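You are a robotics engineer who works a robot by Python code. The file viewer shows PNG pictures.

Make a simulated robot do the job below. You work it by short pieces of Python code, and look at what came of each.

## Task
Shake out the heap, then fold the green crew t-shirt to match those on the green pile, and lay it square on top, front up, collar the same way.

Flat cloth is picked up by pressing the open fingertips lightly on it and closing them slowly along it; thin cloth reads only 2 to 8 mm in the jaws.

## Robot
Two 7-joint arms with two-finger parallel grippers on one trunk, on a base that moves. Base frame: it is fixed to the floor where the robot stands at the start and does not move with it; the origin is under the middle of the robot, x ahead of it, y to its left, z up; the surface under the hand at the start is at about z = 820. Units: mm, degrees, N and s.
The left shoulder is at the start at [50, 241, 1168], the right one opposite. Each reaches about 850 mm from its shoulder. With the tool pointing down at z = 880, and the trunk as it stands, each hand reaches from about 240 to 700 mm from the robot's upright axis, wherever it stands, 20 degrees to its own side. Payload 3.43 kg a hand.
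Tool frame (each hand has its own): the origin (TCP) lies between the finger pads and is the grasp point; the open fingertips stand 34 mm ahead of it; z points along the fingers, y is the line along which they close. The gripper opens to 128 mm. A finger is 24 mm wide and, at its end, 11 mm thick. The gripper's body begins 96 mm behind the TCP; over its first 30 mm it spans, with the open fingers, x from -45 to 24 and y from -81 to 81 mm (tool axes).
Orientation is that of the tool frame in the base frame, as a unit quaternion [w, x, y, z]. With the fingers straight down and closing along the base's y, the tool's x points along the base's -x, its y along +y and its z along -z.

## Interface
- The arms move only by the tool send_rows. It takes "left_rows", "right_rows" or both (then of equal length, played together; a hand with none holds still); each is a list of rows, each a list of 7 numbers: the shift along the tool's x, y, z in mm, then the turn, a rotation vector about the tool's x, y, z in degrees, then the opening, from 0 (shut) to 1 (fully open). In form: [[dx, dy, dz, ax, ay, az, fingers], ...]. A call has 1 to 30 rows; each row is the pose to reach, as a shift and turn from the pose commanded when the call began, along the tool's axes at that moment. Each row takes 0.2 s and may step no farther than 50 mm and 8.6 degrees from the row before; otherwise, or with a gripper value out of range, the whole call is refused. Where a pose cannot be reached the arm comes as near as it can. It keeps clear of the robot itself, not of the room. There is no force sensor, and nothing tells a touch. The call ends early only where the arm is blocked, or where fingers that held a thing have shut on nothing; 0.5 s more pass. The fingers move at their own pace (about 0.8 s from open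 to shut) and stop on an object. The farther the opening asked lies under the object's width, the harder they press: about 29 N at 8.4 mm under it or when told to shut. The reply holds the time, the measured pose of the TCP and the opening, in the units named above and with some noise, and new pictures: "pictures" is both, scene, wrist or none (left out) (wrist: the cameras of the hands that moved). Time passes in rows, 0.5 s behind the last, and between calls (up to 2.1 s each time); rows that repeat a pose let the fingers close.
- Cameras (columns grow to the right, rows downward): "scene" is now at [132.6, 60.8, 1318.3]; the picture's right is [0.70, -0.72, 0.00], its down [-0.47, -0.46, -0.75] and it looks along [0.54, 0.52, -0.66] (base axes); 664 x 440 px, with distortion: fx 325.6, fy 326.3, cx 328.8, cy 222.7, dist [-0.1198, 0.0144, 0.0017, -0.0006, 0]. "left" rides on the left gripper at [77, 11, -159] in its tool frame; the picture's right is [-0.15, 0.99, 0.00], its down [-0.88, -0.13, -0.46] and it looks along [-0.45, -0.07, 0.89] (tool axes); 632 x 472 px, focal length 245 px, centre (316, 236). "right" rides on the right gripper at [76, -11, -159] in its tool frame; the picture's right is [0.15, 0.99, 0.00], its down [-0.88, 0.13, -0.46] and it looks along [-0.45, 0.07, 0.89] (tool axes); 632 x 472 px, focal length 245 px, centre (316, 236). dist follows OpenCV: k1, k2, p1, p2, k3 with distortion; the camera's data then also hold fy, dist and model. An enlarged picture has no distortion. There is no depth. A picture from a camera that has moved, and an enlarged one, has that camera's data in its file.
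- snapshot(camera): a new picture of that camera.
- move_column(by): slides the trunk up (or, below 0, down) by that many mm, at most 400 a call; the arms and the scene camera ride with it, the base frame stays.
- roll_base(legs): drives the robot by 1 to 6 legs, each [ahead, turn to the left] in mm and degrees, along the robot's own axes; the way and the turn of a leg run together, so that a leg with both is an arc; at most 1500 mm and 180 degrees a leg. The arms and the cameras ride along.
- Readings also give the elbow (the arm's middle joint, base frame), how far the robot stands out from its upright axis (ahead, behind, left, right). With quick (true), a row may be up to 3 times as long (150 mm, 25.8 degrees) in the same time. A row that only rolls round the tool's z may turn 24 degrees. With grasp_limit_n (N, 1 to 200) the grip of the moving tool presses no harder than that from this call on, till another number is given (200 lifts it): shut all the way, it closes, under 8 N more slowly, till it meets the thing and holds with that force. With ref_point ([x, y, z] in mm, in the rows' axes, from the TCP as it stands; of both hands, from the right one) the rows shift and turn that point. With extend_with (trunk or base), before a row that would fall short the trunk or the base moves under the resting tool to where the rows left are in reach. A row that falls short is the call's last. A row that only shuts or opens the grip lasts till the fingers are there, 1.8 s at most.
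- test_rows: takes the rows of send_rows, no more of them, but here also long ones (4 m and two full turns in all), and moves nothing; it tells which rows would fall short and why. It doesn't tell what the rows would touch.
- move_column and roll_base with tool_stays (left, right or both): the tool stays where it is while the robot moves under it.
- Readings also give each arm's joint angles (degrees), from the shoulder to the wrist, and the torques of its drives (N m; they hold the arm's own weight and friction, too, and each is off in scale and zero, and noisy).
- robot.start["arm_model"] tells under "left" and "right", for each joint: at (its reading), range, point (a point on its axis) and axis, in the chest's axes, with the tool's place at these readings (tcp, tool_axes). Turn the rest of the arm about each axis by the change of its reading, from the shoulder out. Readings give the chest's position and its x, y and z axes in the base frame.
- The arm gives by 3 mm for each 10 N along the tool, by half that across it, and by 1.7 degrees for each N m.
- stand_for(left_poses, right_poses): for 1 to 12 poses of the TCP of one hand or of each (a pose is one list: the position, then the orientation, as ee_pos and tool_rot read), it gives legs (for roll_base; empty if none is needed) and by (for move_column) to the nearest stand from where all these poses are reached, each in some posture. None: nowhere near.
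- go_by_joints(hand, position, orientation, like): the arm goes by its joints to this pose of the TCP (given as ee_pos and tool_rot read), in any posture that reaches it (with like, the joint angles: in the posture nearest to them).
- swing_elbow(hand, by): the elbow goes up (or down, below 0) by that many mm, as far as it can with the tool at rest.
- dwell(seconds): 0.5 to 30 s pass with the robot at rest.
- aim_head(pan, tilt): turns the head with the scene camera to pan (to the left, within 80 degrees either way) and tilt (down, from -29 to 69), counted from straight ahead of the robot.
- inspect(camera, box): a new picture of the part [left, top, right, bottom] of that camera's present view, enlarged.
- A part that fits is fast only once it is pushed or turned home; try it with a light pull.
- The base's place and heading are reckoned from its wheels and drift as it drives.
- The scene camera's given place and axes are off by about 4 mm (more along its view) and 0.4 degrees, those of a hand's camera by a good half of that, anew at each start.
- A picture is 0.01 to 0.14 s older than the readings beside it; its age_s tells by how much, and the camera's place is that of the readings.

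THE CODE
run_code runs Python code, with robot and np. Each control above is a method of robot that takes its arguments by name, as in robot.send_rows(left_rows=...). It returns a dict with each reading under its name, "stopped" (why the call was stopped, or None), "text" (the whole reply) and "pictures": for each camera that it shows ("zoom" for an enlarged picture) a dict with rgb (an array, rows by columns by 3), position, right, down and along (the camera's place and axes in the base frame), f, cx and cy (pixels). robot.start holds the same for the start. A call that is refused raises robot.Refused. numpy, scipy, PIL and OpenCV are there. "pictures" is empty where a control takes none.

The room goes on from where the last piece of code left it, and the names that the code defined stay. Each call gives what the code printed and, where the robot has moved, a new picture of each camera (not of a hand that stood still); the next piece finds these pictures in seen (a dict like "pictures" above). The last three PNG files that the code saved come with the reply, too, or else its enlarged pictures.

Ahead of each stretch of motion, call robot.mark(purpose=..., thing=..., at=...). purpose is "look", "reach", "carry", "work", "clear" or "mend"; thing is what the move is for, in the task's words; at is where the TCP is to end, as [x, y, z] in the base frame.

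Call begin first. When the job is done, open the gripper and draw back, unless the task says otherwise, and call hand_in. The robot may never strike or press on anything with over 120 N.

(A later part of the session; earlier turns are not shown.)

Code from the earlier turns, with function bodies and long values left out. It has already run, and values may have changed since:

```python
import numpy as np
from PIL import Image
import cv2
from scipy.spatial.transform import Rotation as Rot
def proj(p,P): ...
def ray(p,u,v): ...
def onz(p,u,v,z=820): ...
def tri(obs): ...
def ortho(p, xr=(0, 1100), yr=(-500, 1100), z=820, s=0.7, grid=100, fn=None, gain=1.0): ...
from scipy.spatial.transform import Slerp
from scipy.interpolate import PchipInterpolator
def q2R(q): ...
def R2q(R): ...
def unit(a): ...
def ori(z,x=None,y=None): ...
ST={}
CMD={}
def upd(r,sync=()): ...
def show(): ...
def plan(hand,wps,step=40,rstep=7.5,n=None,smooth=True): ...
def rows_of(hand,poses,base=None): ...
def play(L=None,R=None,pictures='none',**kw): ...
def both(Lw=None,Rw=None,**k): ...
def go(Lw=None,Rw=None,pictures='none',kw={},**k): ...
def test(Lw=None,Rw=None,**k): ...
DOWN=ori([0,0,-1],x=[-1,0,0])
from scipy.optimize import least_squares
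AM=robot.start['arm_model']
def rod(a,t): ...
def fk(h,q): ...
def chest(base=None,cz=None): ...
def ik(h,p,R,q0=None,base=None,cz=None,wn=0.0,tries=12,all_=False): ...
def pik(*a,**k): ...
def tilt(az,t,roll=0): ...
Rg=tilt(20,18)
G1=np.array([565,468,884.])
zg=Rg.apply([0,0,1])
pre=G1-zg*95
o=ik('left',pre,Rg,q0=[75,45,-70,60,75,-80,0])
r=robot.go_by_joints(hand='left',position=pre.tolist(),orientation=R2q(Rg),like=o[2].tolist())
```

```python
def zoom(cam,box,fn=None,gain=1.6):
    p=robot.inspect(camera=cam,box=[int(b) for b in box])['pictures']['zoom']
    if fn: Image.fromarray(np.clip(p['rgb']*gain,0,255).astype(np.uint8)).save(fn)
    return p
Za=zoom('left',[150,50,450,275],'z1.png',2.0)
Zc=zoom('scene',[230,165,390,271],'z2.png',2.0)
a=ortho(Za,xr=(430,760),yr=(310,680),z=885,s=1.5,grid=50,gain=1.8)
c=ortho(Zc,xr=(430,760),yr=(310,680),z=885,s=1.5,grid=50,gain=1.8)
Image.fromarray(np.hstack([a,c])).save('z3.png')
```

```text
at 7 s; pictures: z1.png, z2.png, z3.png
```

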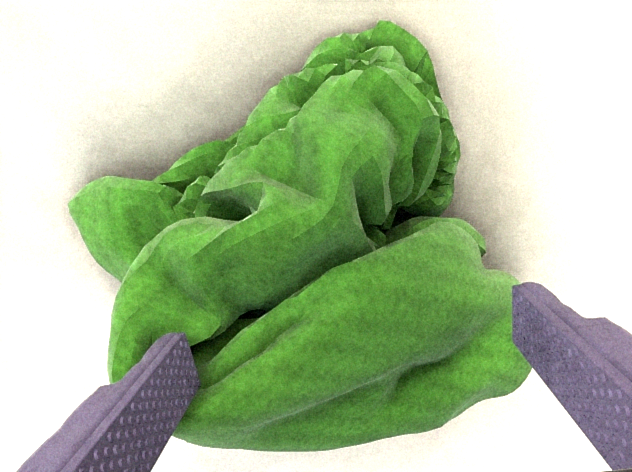

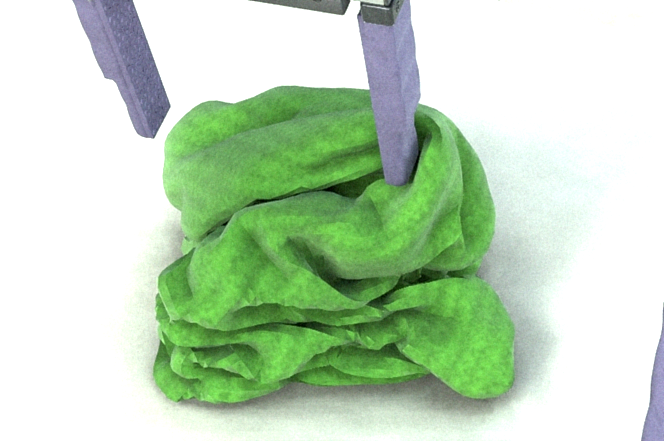

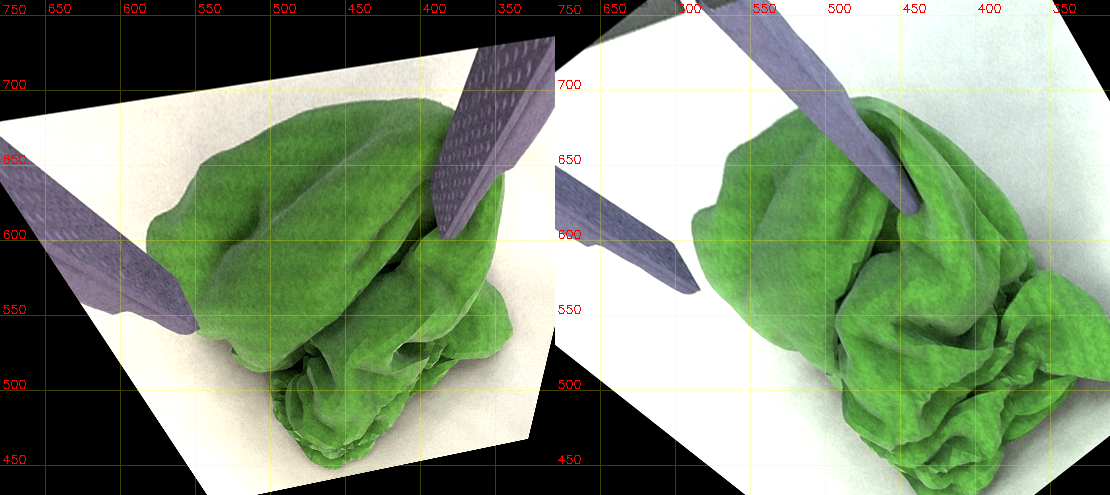

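```python
G1=np.array([572,485,892.])
robot.mark(purpose='reach',thing='green crew t-shirt (heap)',at=G1.tolist())
go([(G1+[-14,-4,40],Rg*Rot.from_euler('z',12,degrees=True),0.7),(G1,Rg*Rot.from_euler('z',20,degrees=True),0.6)],step=25)
p,R,g=CMD['left']
play(L=[(p,R,x) for x in(0.45,0.3,0.15,0,0)])
show()
robot.mark(purpose='work',thing='lift the t-shirt to shake it out',at=[520,450,1100])
go([((520,450,1100),tilt(20,35),0)],step=40);show()
```

```text
left [571.7 484.  892.7] cmd [572. 485. 892.] z [ 0.3   0.11 -0.95] x [-0.95  0.02 -0.3 ] w 13.3 q [ 78.  63. -82.  77.  74. -71.  16.] el [206.0, 508.0, 1137.0]
right [ 366.3   68.4 1058.9] cmd [ 366.4   68.5 1058.8] z [ 0.  0. -1.] x [-1.  0.  0.] w 128.1 q [105.   1. -83.  90. -75.  97. -90.] el [349.0, -229.0, 1252.0]
base [3.7, -0.4, 0.1] chest [-0.2, -0.1, 1168.1] out [590.0, 280.0, 570.0, 300.0] trav [-339.0, 62.0] head [38.1, 37.9] t 12.7 stopped None
left [ 519.4  448.4 1100.6] cmd [ 520.  450. 1100.] z [ 0.54  0.2  -0.82] x [-0.77 -0.28 -0.57] w 12.5 q [ 94.  75. -71. 106.  70. -89.  48.] el [149.0, 535.0, 1181.0]
right [ 366.6   68.6 1058.7] cmd [ 366.4   68.5 1058.8] z [ 0.  0. -1.] x [-1.  0.  0.] w 128.1 q [105.   1. -83.  90. -75.  97. -90.] el [349.0, -229.0, 1251.0]
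base [3.7, -0.4, 0.1] chest [0.2, 0.1, 1166.9] out [550.0, 280.0, 600.0, 290.0] trav [-339.0, 62.0] head [38.1, 37.9] t 14.5 stopped None
at 15 s; pictures: scene, left
```

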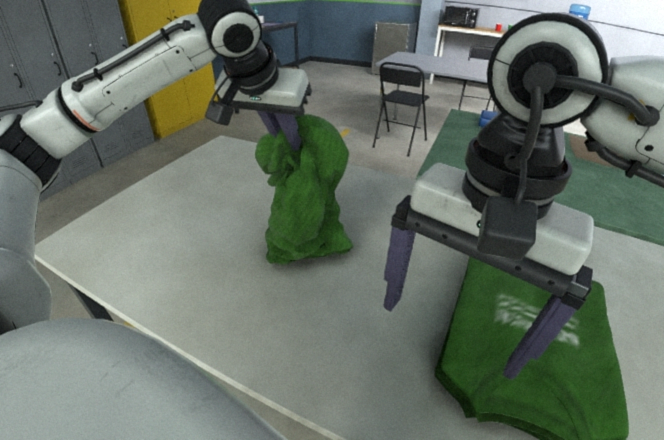

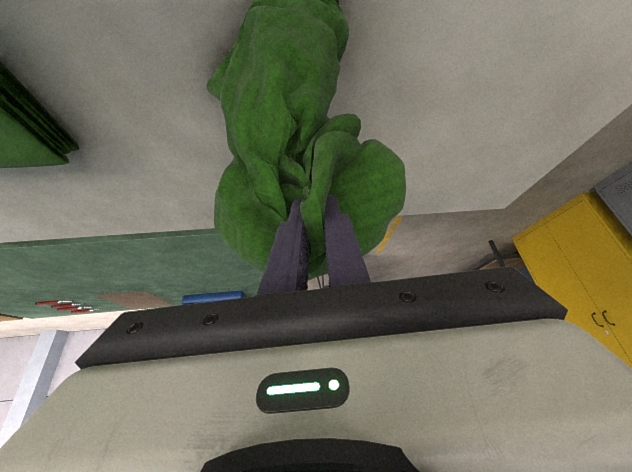

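```python
TH=np.radians(12.1);U=np.array([np.cos(TH),np.sin(TH),0]);V=np.array([-np.sin(TH),np.cos(TH),0]);Z=np.array([0,0,1.])
def T(u,v,z): return U*u+V*v+Z*z
def toT(p): return np.array([p@U,p@V,p[2]])
def B(x,y,z,base=None):
    b=base or ST['robot x, y, heading'];a=np.radians(b[2])
    return np.array([b[0]+x*np.cos(a)-y*np.sin(a),b[1]+x*np.sin(a)+y*np.cos(a),z])
def toB(p):
    b=ST['robot x, y, heading'];a=np.radians(b[2]);d=np.array(p)[:2]-b[:2]
    return np.array([d[0]*np.cos(a)+d[1]*np.sin(a),-d[0]*np.sin(a)+d[1]*np.cos(a),p[2]])
print('right ready');pik('right',(380,-260,1100),tilt(20,50),cz=1228)
print('right down');pik('right',(500,-250,860),tilt(0,10),cz=1168)
print('right horiz');pik('right',(500,-50,1250),tilt(40,90),cz=1228)
print('left high');pik('left',(442,310,1620),tilt(5,100),cz=1228)
print('left high turned');pik('left',(442,310,1620),tilt(5,100),cz=1228,base=[0,0,35])
```

```text
right ready
  err 16.9 margin 0 q [ 20. 146. -16. 144. -36.  12. 172.] elbow [ -17. -418. 1413.]
right down
  err 0.0 margin 41 q [  85.   51.  -97.  102. -104.   74. -127.] elbow [ 260. -469. 1145.]
  err 0.0 margin 37 q [ 79.  51. -89. 102.  74. -78.  52.] elbow [ 257. -470. 1126.]
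  err 0.0 margin 30 q [ 67.  50. -74. 102.  68. -85.  50.] elbow [ 250. -466. 1089.]
  err 0.0 margin 18 q [ 50.  44. -50. 102.  57. -97.  44.] elbow [ 239. -444. 1026.]
  err 0.0 margin 2 q [ -64.  142.   39.  102.  -84.   48. -125.] elbow [ 282. -424. 1262.]
right horiz
  err 0.0 margin 12 q [-42. 129.  56. 132.   2. -32. 117.] elbow [ 200. -470. 1314.]
  err 0.0 margin 12 q [ 50.  24. -22. 132.  38. -67.  24.] elbow [ 282. -359.  997.]
  err 0.0 margin 12 q [111.  56. -95. 132.  20. -36.  87.] elbow [ 227. -487. 1234.]
  err 0.0 margin 12 q [  65.   44.  -42.  132. -143.   52. -135.] elbow [ 268. -445. 1082.]
  err 0.0 margin 12 q [ 72.  49. -51. 132.  35. -48.  53.] elbow [ 261. -463. 1113.]
  err 0.0 margin 12 q [ 87.  54. -67. 132.  31. -42.  66.] elbow [ 248. -481. 1163.]
left high
  err 0.0 margin 29 q [134.  47. -54.  94.  50. -86.  37.] elbow [ 204.  457. 1329.]
  err 0.0 margin 27 q [ 143.   50.  -68.   94. -124.   80. -139.] elbow [ 172.  468. 1340.]
  err 0.0 margin 18 q [-10. 129.  74.  94.  70. -64.  50.] elbow [  91.  472. 1371.]
  err 0.0 margin 13 q [   5.  134.   52.   94. -102.   53. -127.] elbow [  42.  455. 1392.]
  err 0.0 margin 13 q [  6. 134.  51.  94.  79. -52.  54.] elbow [  39.  453. 1394.]
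  err 0.0 margin 11 q [ 114.   22.  -13.   94.   19. -104.   12.] elbow [ 308.  351. 1301.]
left high turned
  err 0.0 margin 44 q [118.  21. -57.  87.  48. -57.  48.] elbow [  56.  451. 1378.]
  err 0.0 margin 38 q [ 132.   26.  -77.   87. -125.   47. -121.] elbow [   7.  446. 1422.]
  err 0.0 margin 29 q [103.   6. -30.  87.  33. -72.  30.] elbow [ 134.  414. 1316.]
  err 0.0 margin 22 q [ 148.   27. -100.   87.   61.  -34.   71.] elbow [ -39.  415. 1467.]
at 15 s; pictures: none, as the robot has not moved
```

```python
robot.mark(purpose='work',thing='lift the t-shirt to shake it out',at=[490,345,1620])
upd(robot.move_column(by=60),('left','right'));CMD['left'][2]=0
Lw=[((515,400,1380),tilt(14,70),0),((490,345,1620),tilt(8,98),0)]
Rw=[((520,-330,1110),tilt(10,45),1)]
r=test(Lw,Rw)
if 'would fall short' not in r['text']:
    go(Lw,Rw)
    upd(robot.roll_base(legs=[[0,35]],tool_stays='left'),('left','right'))
    upd(robot.aim_head(pan=0,tilt=3));show()
```

```text
every row is in reach
left [ 488.9  344.5 1621.1] cmd [ 488.9  344.6 1621.2] z [0.98 0.13 0.14] x [ 0.14  0.02 -0.99] w 12.3 q [118.  16. -59.  74.  48. -53.  42.] el [77.0, 434.0, 1380.0]
right [ 615.4   25.5 1110.4] cmd [ 615.4   25.4 1110.5] z [ 0.5   0.5  -0.71] x [-0.5  -0.5  -0.71] w 128.1 q [  95.   80.  -86.  122. -110.   60. -143.] el [410.0, -377.0, 1235.0]
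base [0.9, -0.9, 34.7] chest [0.1, -0.0, 1226.8] out [640.0, 280.0, 390.0, 610.0] trav [-398.0, 3.0] head [0.1, 3.1] t 27.5 stopped None
at 28 s; pictures: scene, right, left
```

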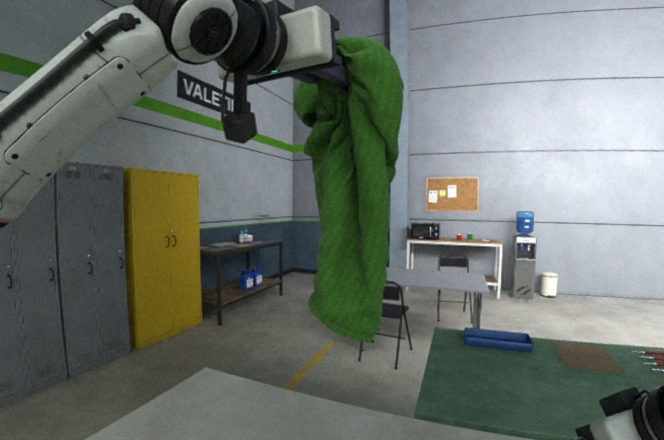

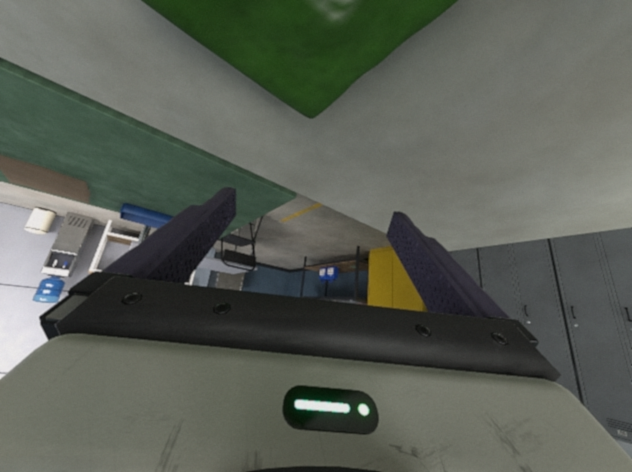

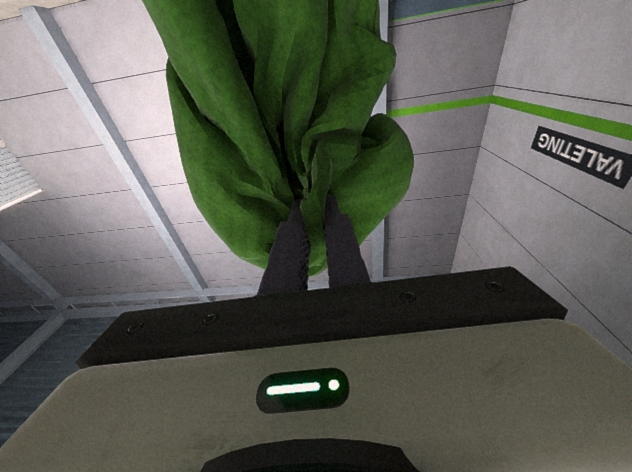

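```python
Z1=zoom('scene',[240,25,460,171],'z1.png',1.9)
Z2=zoom('scene',[240,130,460,276],'z2.png',1.9)
Z3=zoom('scene',[260,235,440,355],'z3.png',1.9)
```

```text
at 28 s; pictures: z1.png, z2.png, z3.png
```

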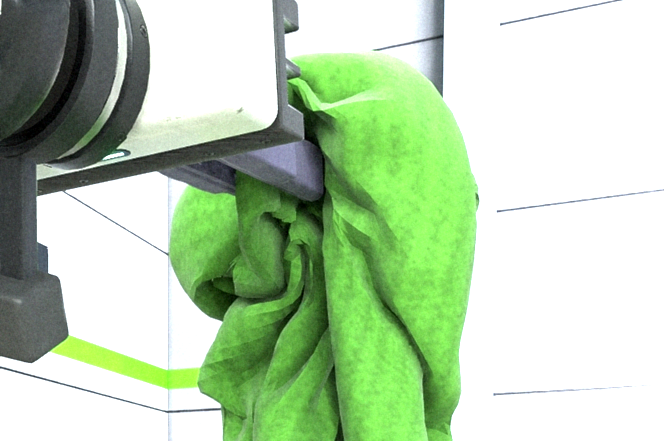

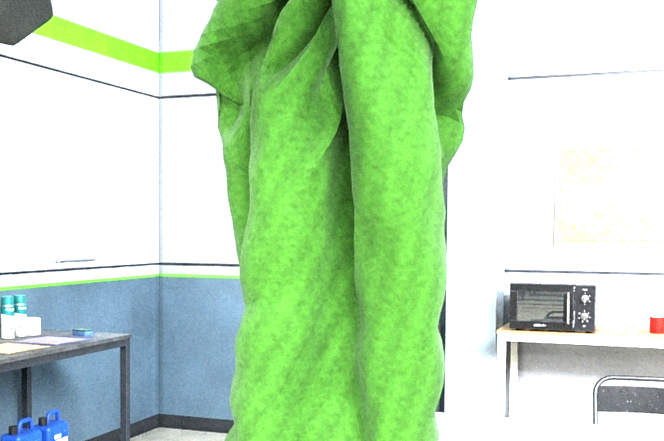

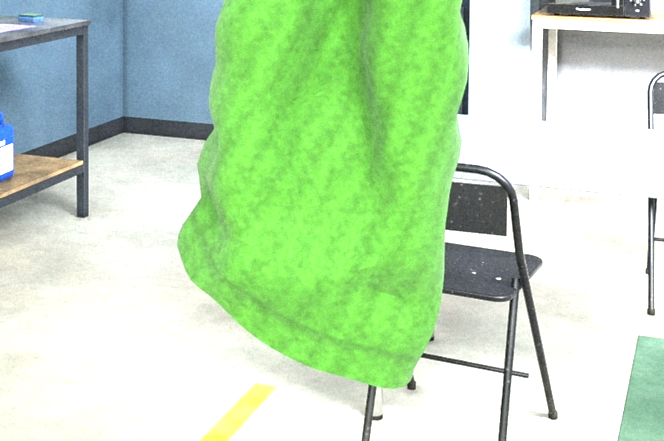

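```python
robot.mark(purpose='work',thing='shake out the t-shirt',at=[489,345,1560])
p,R,g=CMD['left'];fw=unit(B(1,0,0)-B(0,0,0));lf=np.cross(Z,fw)
lo=(p+[0,0,-135]+lf*35,R*Rot.from_euler('y',0,degrees=True),0);hi=(p-lf*15,R,0)
Rd=tilt(8,76)
lo=(lo[0],Rd,0)
seq=[lo,lo,hi,hi,lo,lo,hi,hi,lo,lo,hi,hi,(p+[0,0,-70],Rd,0)]
play(L=seq,quick=True)
upd(robot.dwell(seconds=1.0));show()
```

```text
left [ 488.7  345.  1550.9] cmd [ 488.9  344.6 1551.2] z [ 0.96  0.14 -0.24] x [-0.24 -0.03 -0.97] w 12.3 q [121.  14. -59.  67.  65. -70.  31.] el [81.0, 420.0, 1393.0]
right [ 615.4   25.5 1110.3] cmd [ 615.4   25.4 1110.5] z [ 0.5   0.5  -0.71] x [-0.5  -0.5  -0.71] w 128.1 q [  95.   80.  -86.  122. -110.   60. -143.] el [410.0, -377.0, 1234.0]
base [0.9, -0.9, 34.7] chest [0.1, -0.0, 1225.8] out [640.0, 280.0, 370.0, 610.0] trav [-398.0, 3.0] head [0.0, 3.1] t 32.0 stopped None
at 32 s; pictures: scene, left
```

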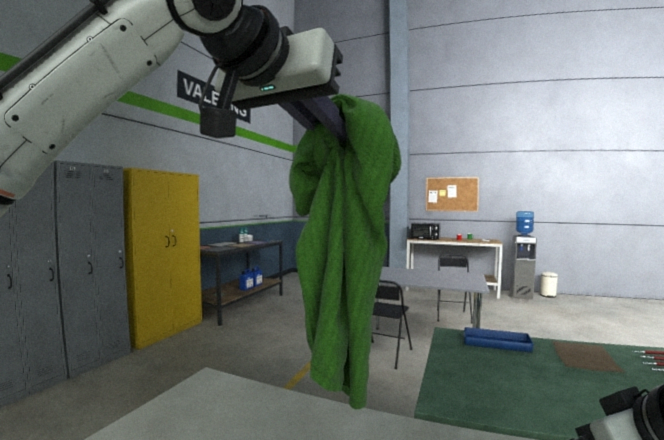

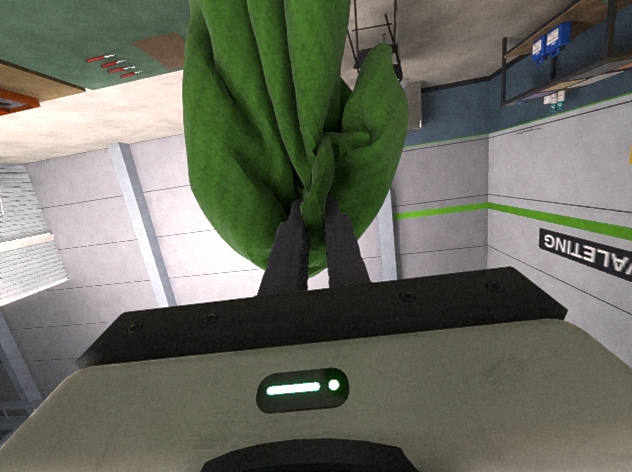

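```python
def hd(): return ST['robot x, y, heading'][2]
def tb(az,t,roll=0): return tilt(az+hd(),t,roll)
for az,t,pos in((-100,70,(480,0,1500)),(-120,70,(440,0,1500)),(-135,70,(400,20,1500)),(-120,55,(420,20,1450)),(-150,70,(380,60,1500))):
    print(az,t,pos,ik('left',B(*pos),tb(az,t),q0=ST['left_joint angles']))
    test([(B(*pos),tb(az,t),0)])
```

```text
-100 70 (480, 0, 1500) (0.0, 17.667547785482412, array([112.13030879,   9.55341544, -37.93303063,  38.86785588,
       122.18673269, -97.33245221, -38.61687578]), array([ 110.50796704,  418.1096294 , 1356.44369214]))
every row is in reach
-120 70 (440, 0, 1500) (3.3, 1.4779288903810084e-12, array([ 123.83007902,    0.42016355,  -73.72423294,   10.56973389,
        164.        , -115.        ,  -58.53392113]), array([ 122.39067299,  357.79695384, 1403.22904329]))
left hand would fall short: row 13 (row 13: joint 6 at its end (1 is at the shoulder); short by 6.0 mm and 3.0 degrees; no clear posture reaches the last pose from here; it does with the base 100.0 mm ahead and 0.0 to the left; it does with the tool turned by [0.0, -5.0, 14.0] degrees about the base axes; with extend_with the robot looks for a place from which the rows are in reach)
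-135 70 (400, 20, 1500) (14.8, 1.4210854715202004e-14, array([ 118.74040492,    7.07992153,  -63.47390151,   27.92592713,
        164.        , -115.        ,  -55.81612988]), array([ 111.63808167,  395.86671228, 1382.73036474]))
left hand would fall short: row 14, 15 (row 14: joint 6 at its end (1 is at the shoulder); short by 11.0 mm and 6.0 degrees; no clear posture reaches the last pose from here; it does with the base 100.0 mm ahead and 0.0 to the left; it does with the tool turned by [-2.0, -10.0, 28.0] degrees about the base axes; with extend_with the robot looks for a place from which the rows are in reach)
-120 55 (420, 20, 1450) (0.0, 0.07104020416721823, array([ 116.57911712,    8.77016872,  -51.81954684,   36.40486182,
        135.73186966, -114.9289598 ,  -50.3432584 ]), array([ 107.85092817,  406.99082821, 1375.12227378]))
every row is in reach
-150 70 (380, 60, 1500) (40.6, 2.842170943040401e-14, array([ 110.77996225,   12.13493284,  -51.25607235,   41.33607597,
        164.        , -115.        ,  -51.39326898]), array([ 106.82288145,  428.42978974, 1346.29440141]))
left hand would fall short: row 13, 14, 15, 16, 17 (row 13: joint 6 at its end (1 is at the shoulder); short by 5.0 mm and 3.0 degrees; no clear posture reaches the last pose from here; it does with the base 100.0 mm ahead and 0.0 to the left; it does with the tool turned by [-4.0, -9.0, 28.0] degrees about the base axes; with extend_with the robot looks for a place from which the rows are in reach)
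at 34 s; pictures: scene
```

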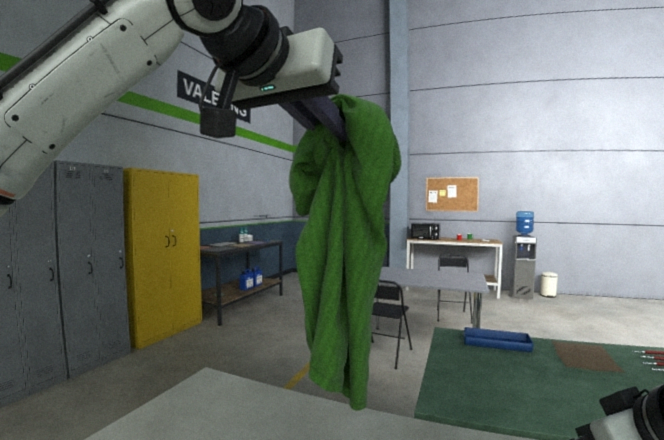

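```python
Lw=[(B(470,70,1490),tb(-108,66),0)]
Rw=[(B(480,-260,1320),tb(85,85),1)]
r=test(Lw,Rw)
if 'would fall short' not in r['text']:
    robot.mark(purpose='reach',thing='shoulder of the t-shirt',at=Rw[0][0].tolist())
    go(Lw,Rw);upd(robot.dwell(seconds=0.7));show()
```

```text
right hand would fall short: row 3, 4, 5, 6, 7, 8, 9, 10, 11, 12 (row 3: joint 7 at its end (1 is at the shoulder); short by 3.0 mm and 1.0 degrees; another posture of the arm reaches the last pose; with extend_with the robot looks for a place from which the rows are in reach)
at 34 s; pictures: scene
```

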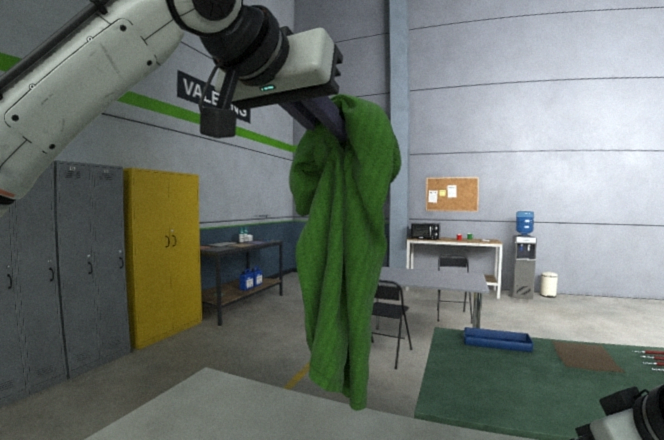

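```python
pik('right',B(480,-260,1320),tb(85,85))
print();pik('right',B(480,-260,1380),tb(85,85,180))
print(ik('right',B(480,-260,1380),tb(85,85,180),q0=ST['right_joint angles']))
print();pik('right',B(560,-200,1400),tb(30,85))
print();pik('right',B(560,-200,1400),tb(30,85,180))
```

```text
err 0.0 margin 37 q [ 94.  69. -74.  79. -12.  78. 111.] elbow [ 445. -330. 1240.]
  err 0.0 margin 27 q [-35. 120.  30.  79.  21.  80.  87.] elbow [ 418. -324. 1350.]
  err 0.0 margin 22 q [ 59.  47.  -8.  79. 131. -93. -44.] elbow [ 466. -246. 1134.]
  err 0.0 margin 18 q [ -29.  129.   13.   79. -146.  -84. -101.] elbow [ 407. -301. 1390.]
  err 0.0 margin 0 q [ 141.   63. -142.   79. -164.  -78.  -89.] elbow [ 422. -329. 1334.]

  err 0.0 margin 34 q [ 96.  64. -64.  74. -18.  81. -58.] elbow [ 456. -307. 1250.]
  err 0.0 margin 32 q [ 86.  61. -48.  74. -26.  83. -53.] elbow [ 463. -294. 1228.]
  err 0.0 margin 26 q [-35. 121.  39.  74.  19.  82. -83.] elbow [ 417. -318. 1358.]
  err 0.0 margin 24 q [ 74.  51. -21.  74. 137. -91. 138.] elbow [ 476. -251. 1188.]
(0.0, 33.608846810116574, array([ 95.83884818,  64.2391098 , -64.02737122,  73.55406668,
       -18.03149903,  81.39115319, -57.97071633]), array([ 456.22555584, -307.21893326, 1249.82355823]))

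  err 0.0 margin 31 q [ 74.  51. -27. 113.  66. -61.  23.] elbow [ 477. -250. 1188.]
  err 0.0 margin 31 q [ 88.  61. -48. 113.  71. -49.  29.] elbow [ 463. -295. 1234.]
  err 0.0 margin 31 q [120.  67. -87. 113.  75. -35.  35.] elbow [ 436. -330. 1296.]
  err 0.0 margin 26 q [-18. 121.  41. 113.  78. -14.  47.] elbow [ 382. -343. 1384.]
  err 0.0 margin 26 q [ 111.   67.  -76.  113. -106.   38. -146.] elbow [ 443. -323. 1281.]
  err 0.0 margin 23 q [ -15.  124.   36.  113. -103.   11. -130.] elbow [ 373. -341. 1398.]
  err 0.0 margin 20 q [  85.   60.  -44.  113. -110.   51. -152.] elbow [ 466. -289. 1227.]
  err 0.0 margin 18 q [ 66.  10.   8. 113.  42. -97.  -3.] elbow [ 446.  -50. 1121.]

  err 0.0 margin 31 q [  71.   47.  -22.  113. -116.   66.   20.] elbow [ 479. -230. 1173.]
  err 0.0 margin 31 q [  83.   59.  -41.  113. -111.   53.   27.] elbow [ 468. -283. 1220.]
  err 0.0 margin 31 q [  97.   64.  -59.  113. -108.   44.   31.] elbow [ 455. -309. 1254.]
  err 0.0 margin 28 q [ -22.  119.   46.  113. -102.   17.   45.] elbow [ 389. -343. 1374.]
  err 0.0 margin 25 q [ 107.   66.  -71.  113.   74.  -40. -147.] elbow [ 447. -319. 1273.]
  err 0.0 margin 21 q [  88.   61.  -48.  113.   71.  -49. -151.] elbow [ 463. -295. 1235.]
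at 34 s; pictures: none, as the robot has not moved
```

```python
def jpath(h,p,R,g,q1=None,n=None,lift=0):
    q0=np.array(ST[h+'_joint angles']);q1=ik(h,p,R,q0=q0 if q1 is None else q1)[2]
    c,C=chest();M=60;P=[];Q=[]
    for s in np.linspace(0,1,M+1):
        a,b,_=fk(h,q0+(q1-q0)*s);P.append(C@a+c);Q.append(Rot.from_matrix(C@b))
    P=np.array(P);s=np.linspace(0,1,M+1)[:,None]
    p0,R0,g0=CMD[h];p=np.array(p,float)
    P=p0*(1-s)+p*s+np.sin(np.pi*s)*[0,0,lift]   # straight line for the TCP, joint-like turning
    e0=(R0*Q[0].inv()).as_rotvec();e1=(R*Q[-1].inv()).as_rotvec()
    return [(P[i],Rot.from_rotvec(e0*(1-i/M)+e1*i/M)*Q[i],g0+(g-g0)*i/M) for i in range(6,M+1,6)]
Rw=jpath('right',B(480,-270,1420),tb(85,85,180),1)
r=test(Lw,Rw)
if 'would fall short' not in r['text']:
    robot.mark(purpose='reach',thing='shoulder of the t-shirt',at=Rw[-1][0].tolist())
    go(Lw,Rw);upd(robot.dwell(seconds=0.7));show()
```

```text
every row is in reach
left [ 348.   324.4 1490.4] cmd [ 347.5  324.2 1490. ] z [ 0.27 -0.87 -0.41] x [-0.12  0.39 -0.91] w 12.0 q [ 118.   10.  -38.   23.  123. -115.  -50.] el [98.0, 412.0, 1384.0]
right [ 549.6   50.1 1419.9] cmd [ 549.2   50.4 1420. ] z [-0.49  0.87 -0.08] x [-0.04  0.07  1.  ] w 128.1 q [103.  61. -67.  67. -18.  85. -55.] el [459.0, -295.0, 1273.0]
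base [0.9, -0.9, 34.7] chest [0.1, 0.0, 1226.9] out [590.0, 280.0, 340.0, 570.0] trav [-398.0, 3.0] head [0.0, 3.1] t 40.5 stopped None
at 41 s; pictures: scene, right, left
```

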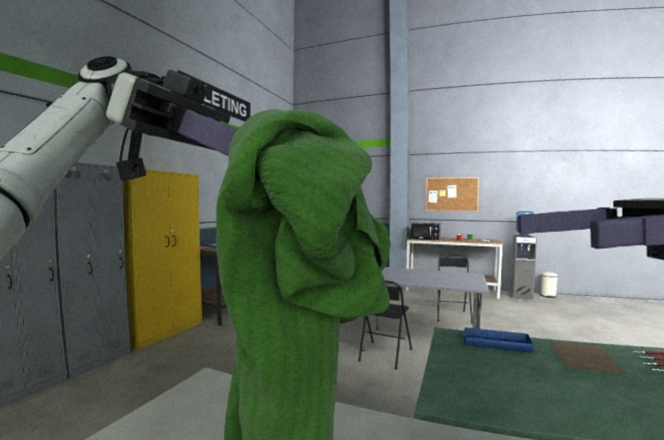

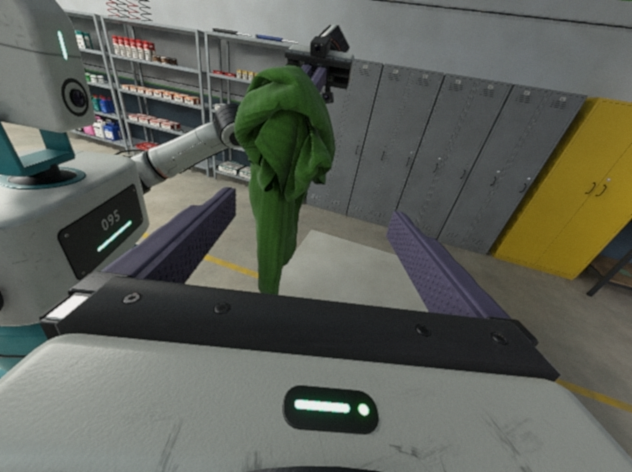

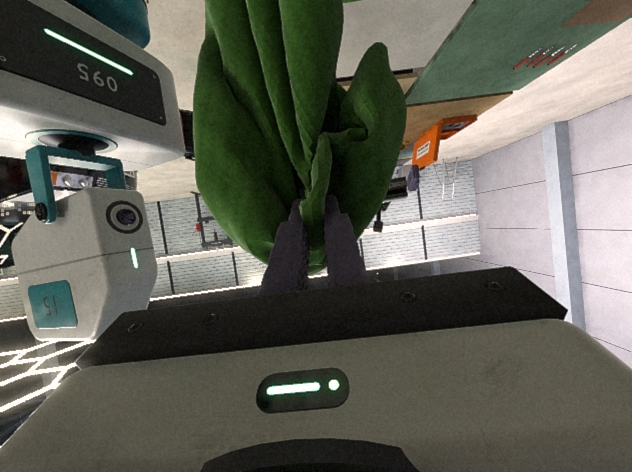

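```python
Z1=zoom('right',[190,55,390,205],'z1.png',2.0)
Z2=zoom('scene',[150,105,480,325],'z2.png',2.0)
Z3=zoom('right',[230,110,350,200],'z3.png',2.4)
```

```text
at 42 s; pictures: z1.png, z2.png, z3.png
```

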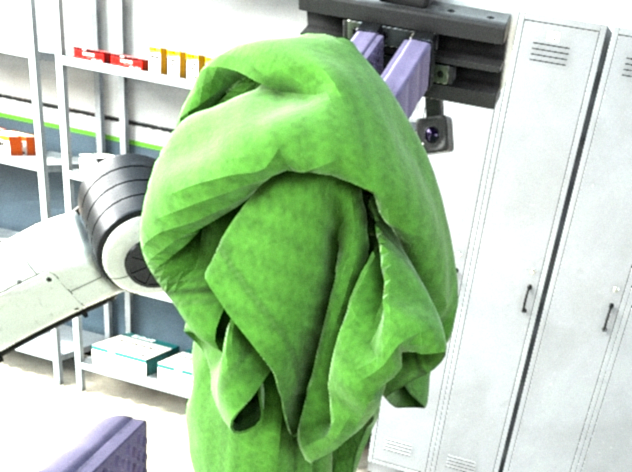

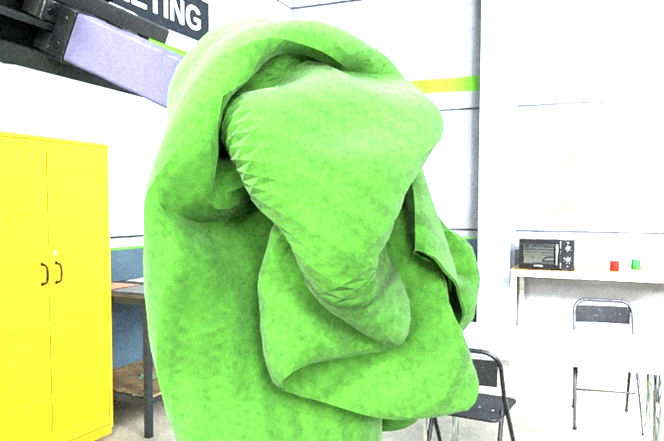

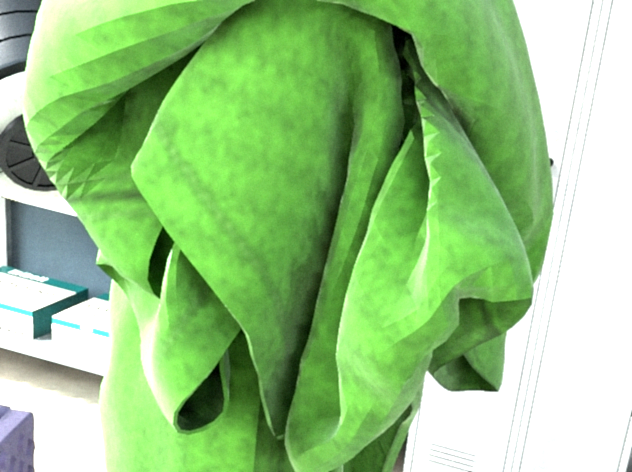

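```python
def enh(rgb,clip=2.5,up=1.5):
    g=rgb.astype(np.float32);m=(g[...,1]>g[...,0]*1.15)&(g[...,1]>g[...,2]*1.2)
    hi=np.percentile(g[...,1][m],99) if m.sum()>50 else 255
    im=(np.clip(g/hi*0.9,0,1)**0.8*255).astype(np.uint8)
    im=cv2.bilateralFilter(im,5,14,3)
    lab=cv2.cvtColor(im,cv2.COLOR_RGB2LAB);lab[...,0]=cv2.createCLAHE(clip,(4,4)).apply(lab[...,0]);lab[...,1:]=(128+(lab[...,1:].astype(float)-128)*0.55).astype(np.uint8)
    im=cv2.cvtColor(lab,cv2.COLOR_LAB2RGB)
    return cv2.resize(im,None,fx=up,fy=up,interpolation=cv2.INTER_CUBIC) if up!=1 else im
def ez(cam,box,fn,up=1,clip=1.5):
    p=zoom(cam,box);Image.fromarray(enh(p['rgb'],clip,up)).save(fn);return p
Z1=ez('right',[228,105,348,205],'z1.png',1.5)
Z2=ez('scene',[255,170,415,330],'z2.png',1.5)
Z3=ez('left',[280,20,460,200],'z3.png',1.5)
```

```text
at 42 s; pictures: z1.png, z2.png, z3.png
```

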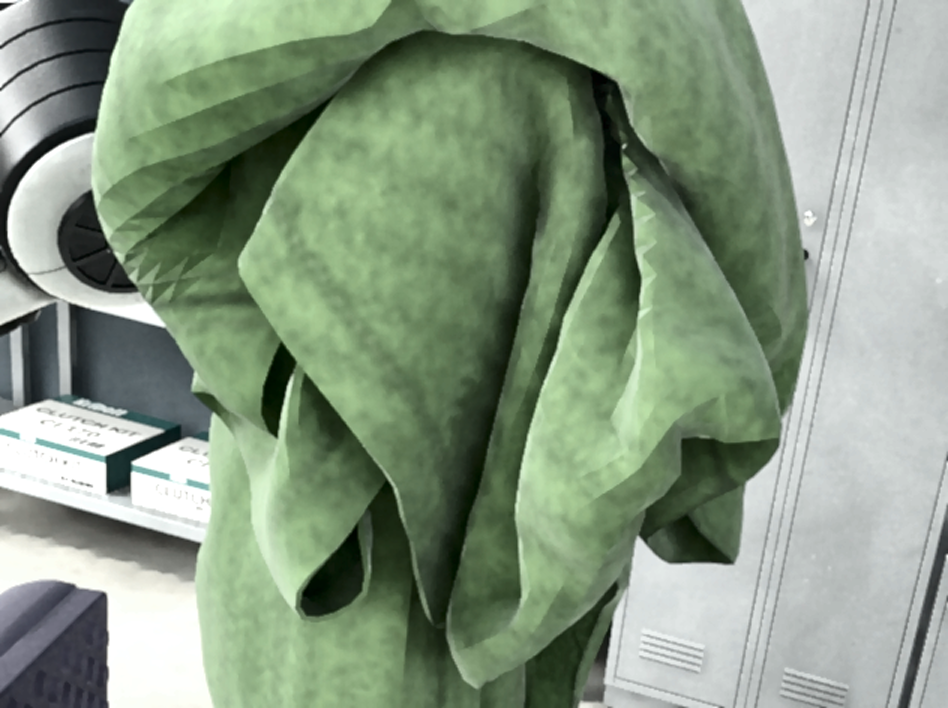

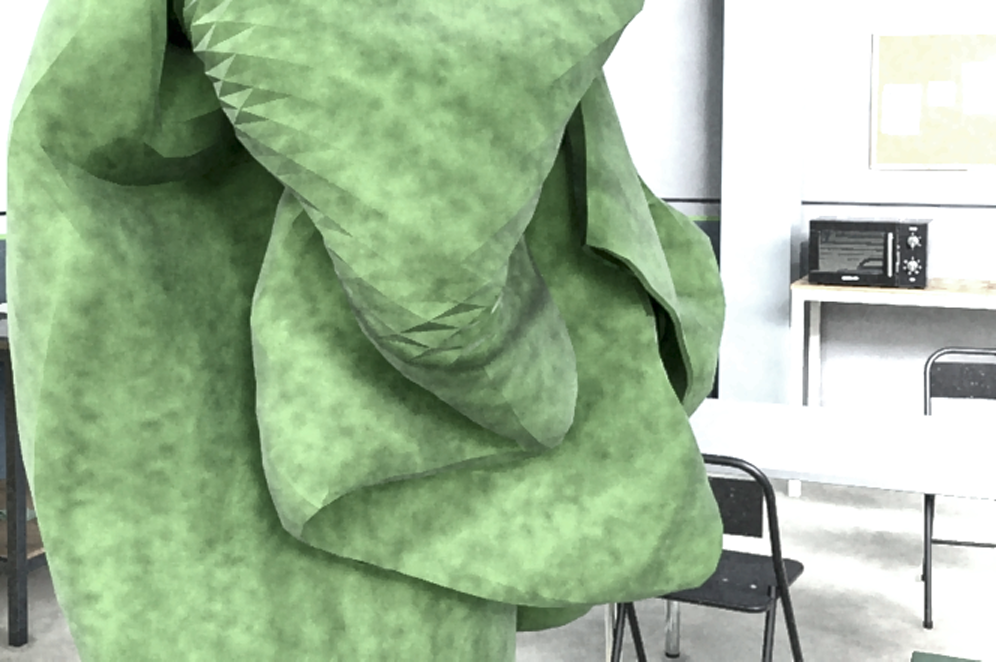

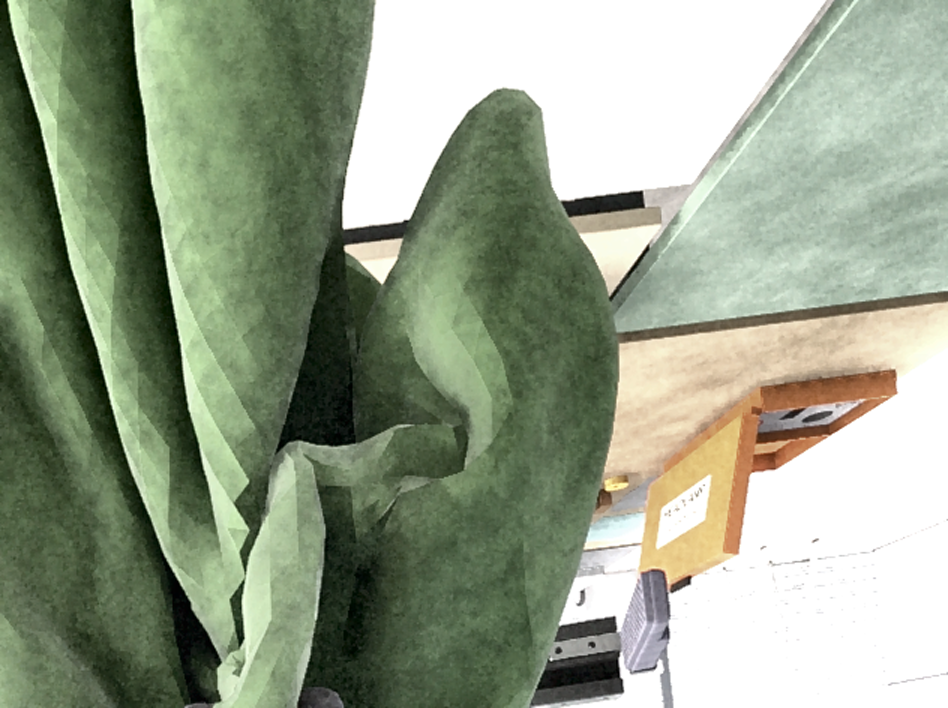

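```python
def t2(a,b,k=1.5):
    X,e=tri([(a[0],a[1]/k,a[2]/k),(b[0],b[1]/k,b[2]/k)]);print(np.round(toB(X)),np.round(e,1));return X
c1=t2((Z2,585,243),(Z1,240,262))
c2=t2((Z2,545,445),(Z1,275,435))
c3=t2((Z2,300,535),(Z1,195,385))
c4=t2((Z2,712,585),(Z1,305,612))
c5=t2((Z2,688,400),(Z1,440,622))
c6=t2((Z2,560,628),(Z1,475,685))
c7=t2((Z2,430,350),(Z1,160,295))
```

```text
[ 404.  -19. 1421.] [1.3 1.3]
[ 412.  -12. 1383.] [1.5 1.5]
[ 386.   32. 1376.] [1.5 1.5]
[ 423.  -46. 1353.] [0.7 0.7]
[ 457.  -52. 1371.] [14.2 14.2]
[ 464.  -19. 1328.] [1.9 1.9]
[ 382.    9. 1405.] [1.3 1.3]
at 42 s; pictures: none, as the robot has not moved
```

```python
Rw=[(B(425,-135,1345),tb(92,92,180),0.45)]
r=test(None,Rw)
if 'would fall short' not in r['text']:
    robot.mark(purpose='reach',thing='sleeve of the t-shirt',at=B(423,-60,1355).tolist())
    go(None,Rw);show()
    Z1=ez('right',[190,60,430,240],'z1.png',1.5)
    Z2=ez('scene',[255,170,495,340],'z2.png',1.5)
```

```text
every row is in reach
left [ 347.6  323.8 1490.5] cmd [ 347.5  324.2 1490. ] z [ 0.27 -0.87 -0.41] x [-0.12  0.39 -0.91] w 12.0 q [ 118.   10.  -38.   23.  123. -115.  -49.] el [97.0, 412.0, 1383.0]
right [ 426.4  129.8 1345.9] cmd [ 427.2  130.1 1345. ] z [-0.6   0.8   0.04] x [ 0.02 -0.03  1.  ] w 57.5 q [ 88.  66. -66. 101.  -8.  58. -66.] el [453.0, -315.0, 1229.0]
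base [0.9, -0.9, 34.7] chest [0.1, -0.1, 1226.9] out [590.0, 280.0, 350.0, 580.0] trav [-398.0, 3.0] head [0.0, 3.1] t 43.4 stopped None
at 44 s; pictures: scene, right, z1.png, z2.png
```

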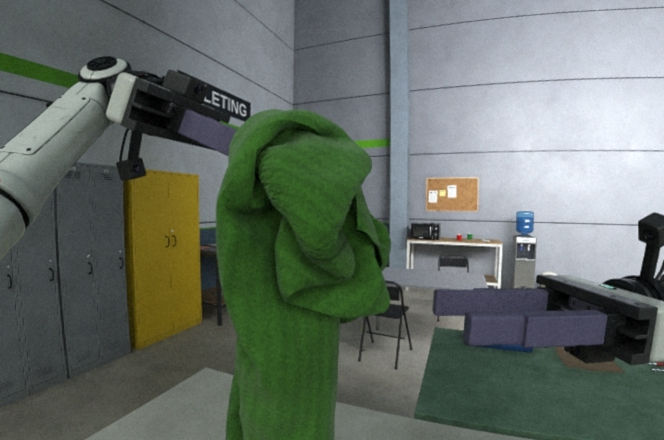

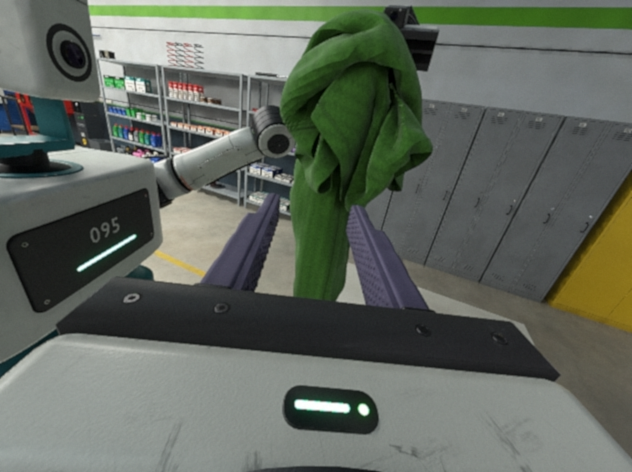

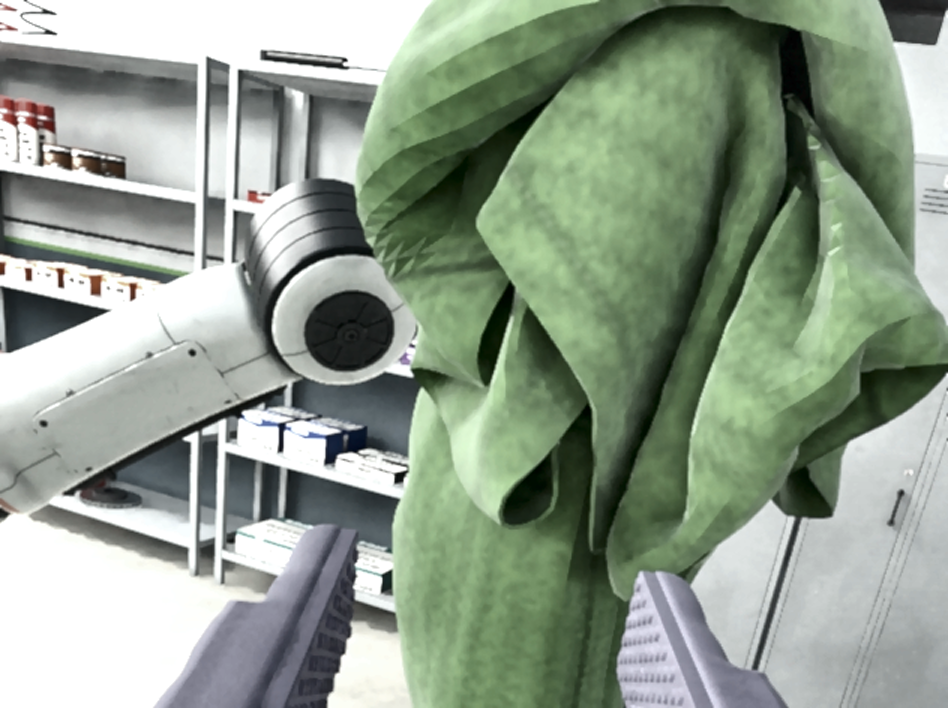

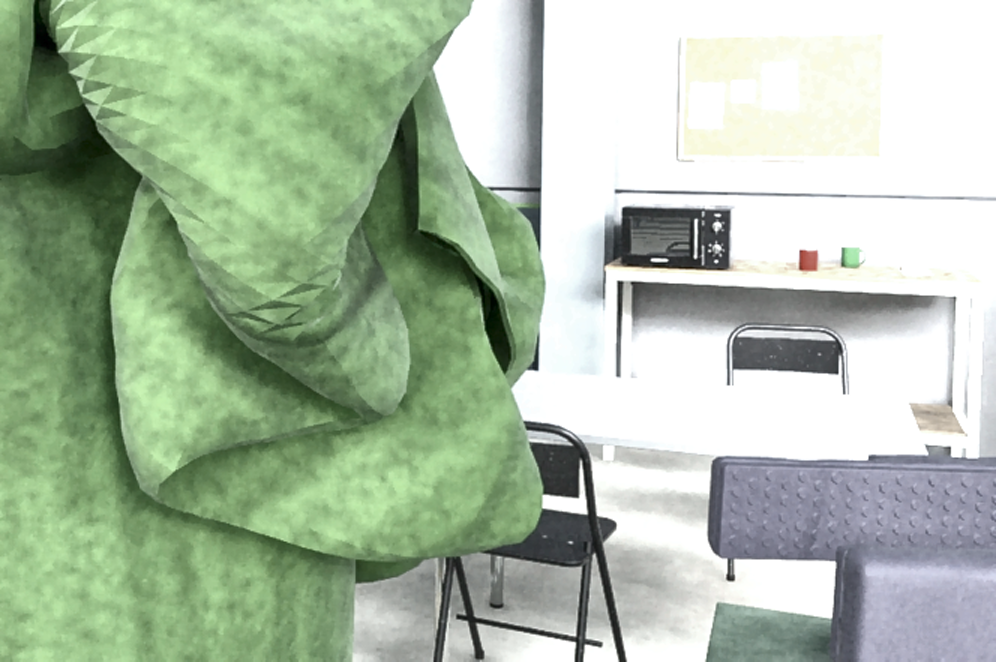

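```python
a=t2((Z2,541,520),(Z1,503,520));b=t2((Z2,541,490),(Z1,515,480));c=t2((Z2,512,375),(Z1,598,548))
tp=B(421,-50,1360)
robot.mark(purpose='reach',thing='sleeve of the t-shirt',at=tp.tolist())
go(None,[(B(422,-95,1357),None,0.3),(tp,None,0.3)],step=25)
p,R,g=CMD['right'];play(R=[(p,R,x) for x in(0.15,0,0)]);show()
Z1=ez('right',[210,90,420,248],'z1.png',1.5)
```

```text
[ 423.  -48. 1355.] [3. 3.]
[ 424.  -47. 1363.] [0.9 0.9]
[ 452.  -50. 1367.] [17.6 17.6]
left [ 347.6  324.2 1490.3] cmd [ 347.5  324.2 1490. ] z [ 0.27 -0.87 -0.41] x [-0.12  0.39 -0.91] w 12.0 q [ 117.   10.  -38.   23.  123. -115.  -49.] el [97.0, 413.0, 1383.0]
right [ 376.   197.3 1360.3] cmd [ 375.5  197.7 1360. ] z [-0.6   0.8   0.03] x [ 0.02 -0.03  1.  ] w 2.9 q [ 92.  57. -70. 105. -12.  45. -62.] el [473.0, -268.0, 1242.0]
base [0.9, -0.9, 34.7] chest [0.1, 0.0, 1227.1] out [590.0, 280.0, 350.0, 560.0] trav [-398.0, 3.0] head [0.0, 3.1] t 47.3 stopped None
at 48 s; pictures: scene, right, z1.png
```

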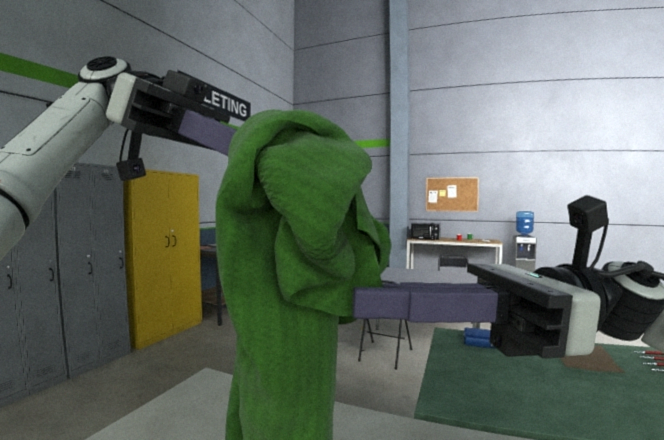

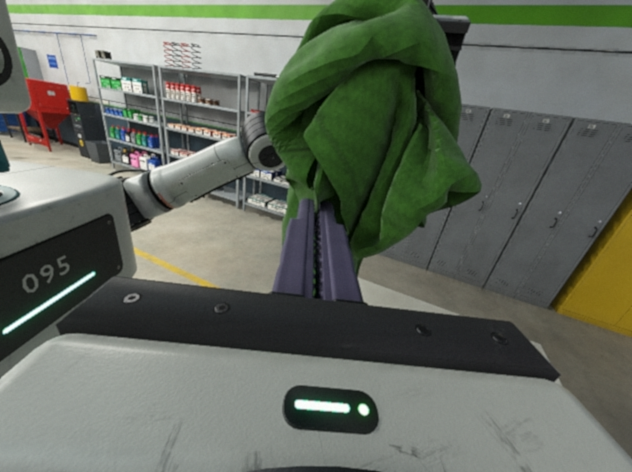

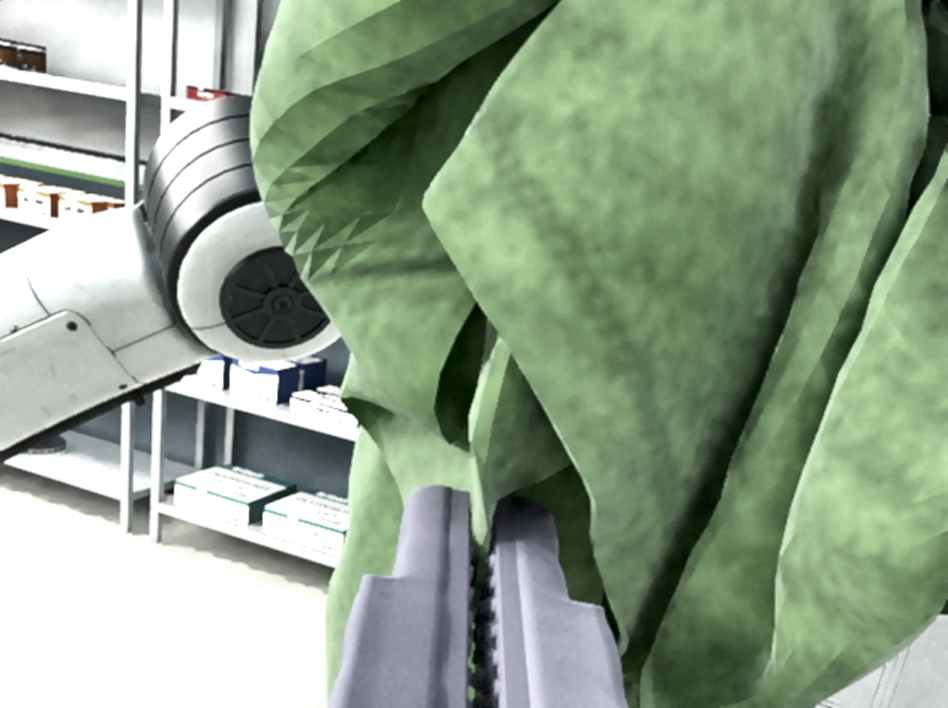

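```python
Rw=[(B(470,-110,1440),tb(80,88,180),0),(B(520,-110,1570),tb(65,85,180),0)]
Lw=[(B(510,110,1450),tb(-85,66),0)]
r=test(Lw,Rw)
if 'would fall short' not in r['text']:
    robot.mark(purpose='work',thing='shake out the t-shirt: hang it from a sleeve',at=Rw[-1][0].tolist())
    go(Lw,Rw,step=30);show()
    Z2=ez('scene',[200,60,500,300],'z2.png',1.5)
```

```text
every row is in reach
left [ 357.1  379.4 1450. ] cmd [ 357.6  379.9 1450. ] z [ 0.58 -0.7  -0.41] x [-0.26  0.32 -0.91] w 11.8 q [103.  28. -37.  59. 117. -96. -31.] el [49.0, 489.0, 1305.0]
right [ 491.2  204.4 1570.8] cmd [ 491.   204.7 1570. ] z [-0.17  0.98 -0.09] x [-0.02  0.09  1.  ] w 2.7 q [129.  42. -80.  68. -35.  55. -26.] el [442.0, -224.0, 1382.0]
base [0.9, -1.0, 34.7] chest [0.0, 0.1, 1226.3] out [570.0, 280.0, 440.0, 500.0] trav [-398.0, 3.0] head [0.0, 3.1] t 50.5 stopped None
at 51 s; pictures: scene, right, left, z2.png
```

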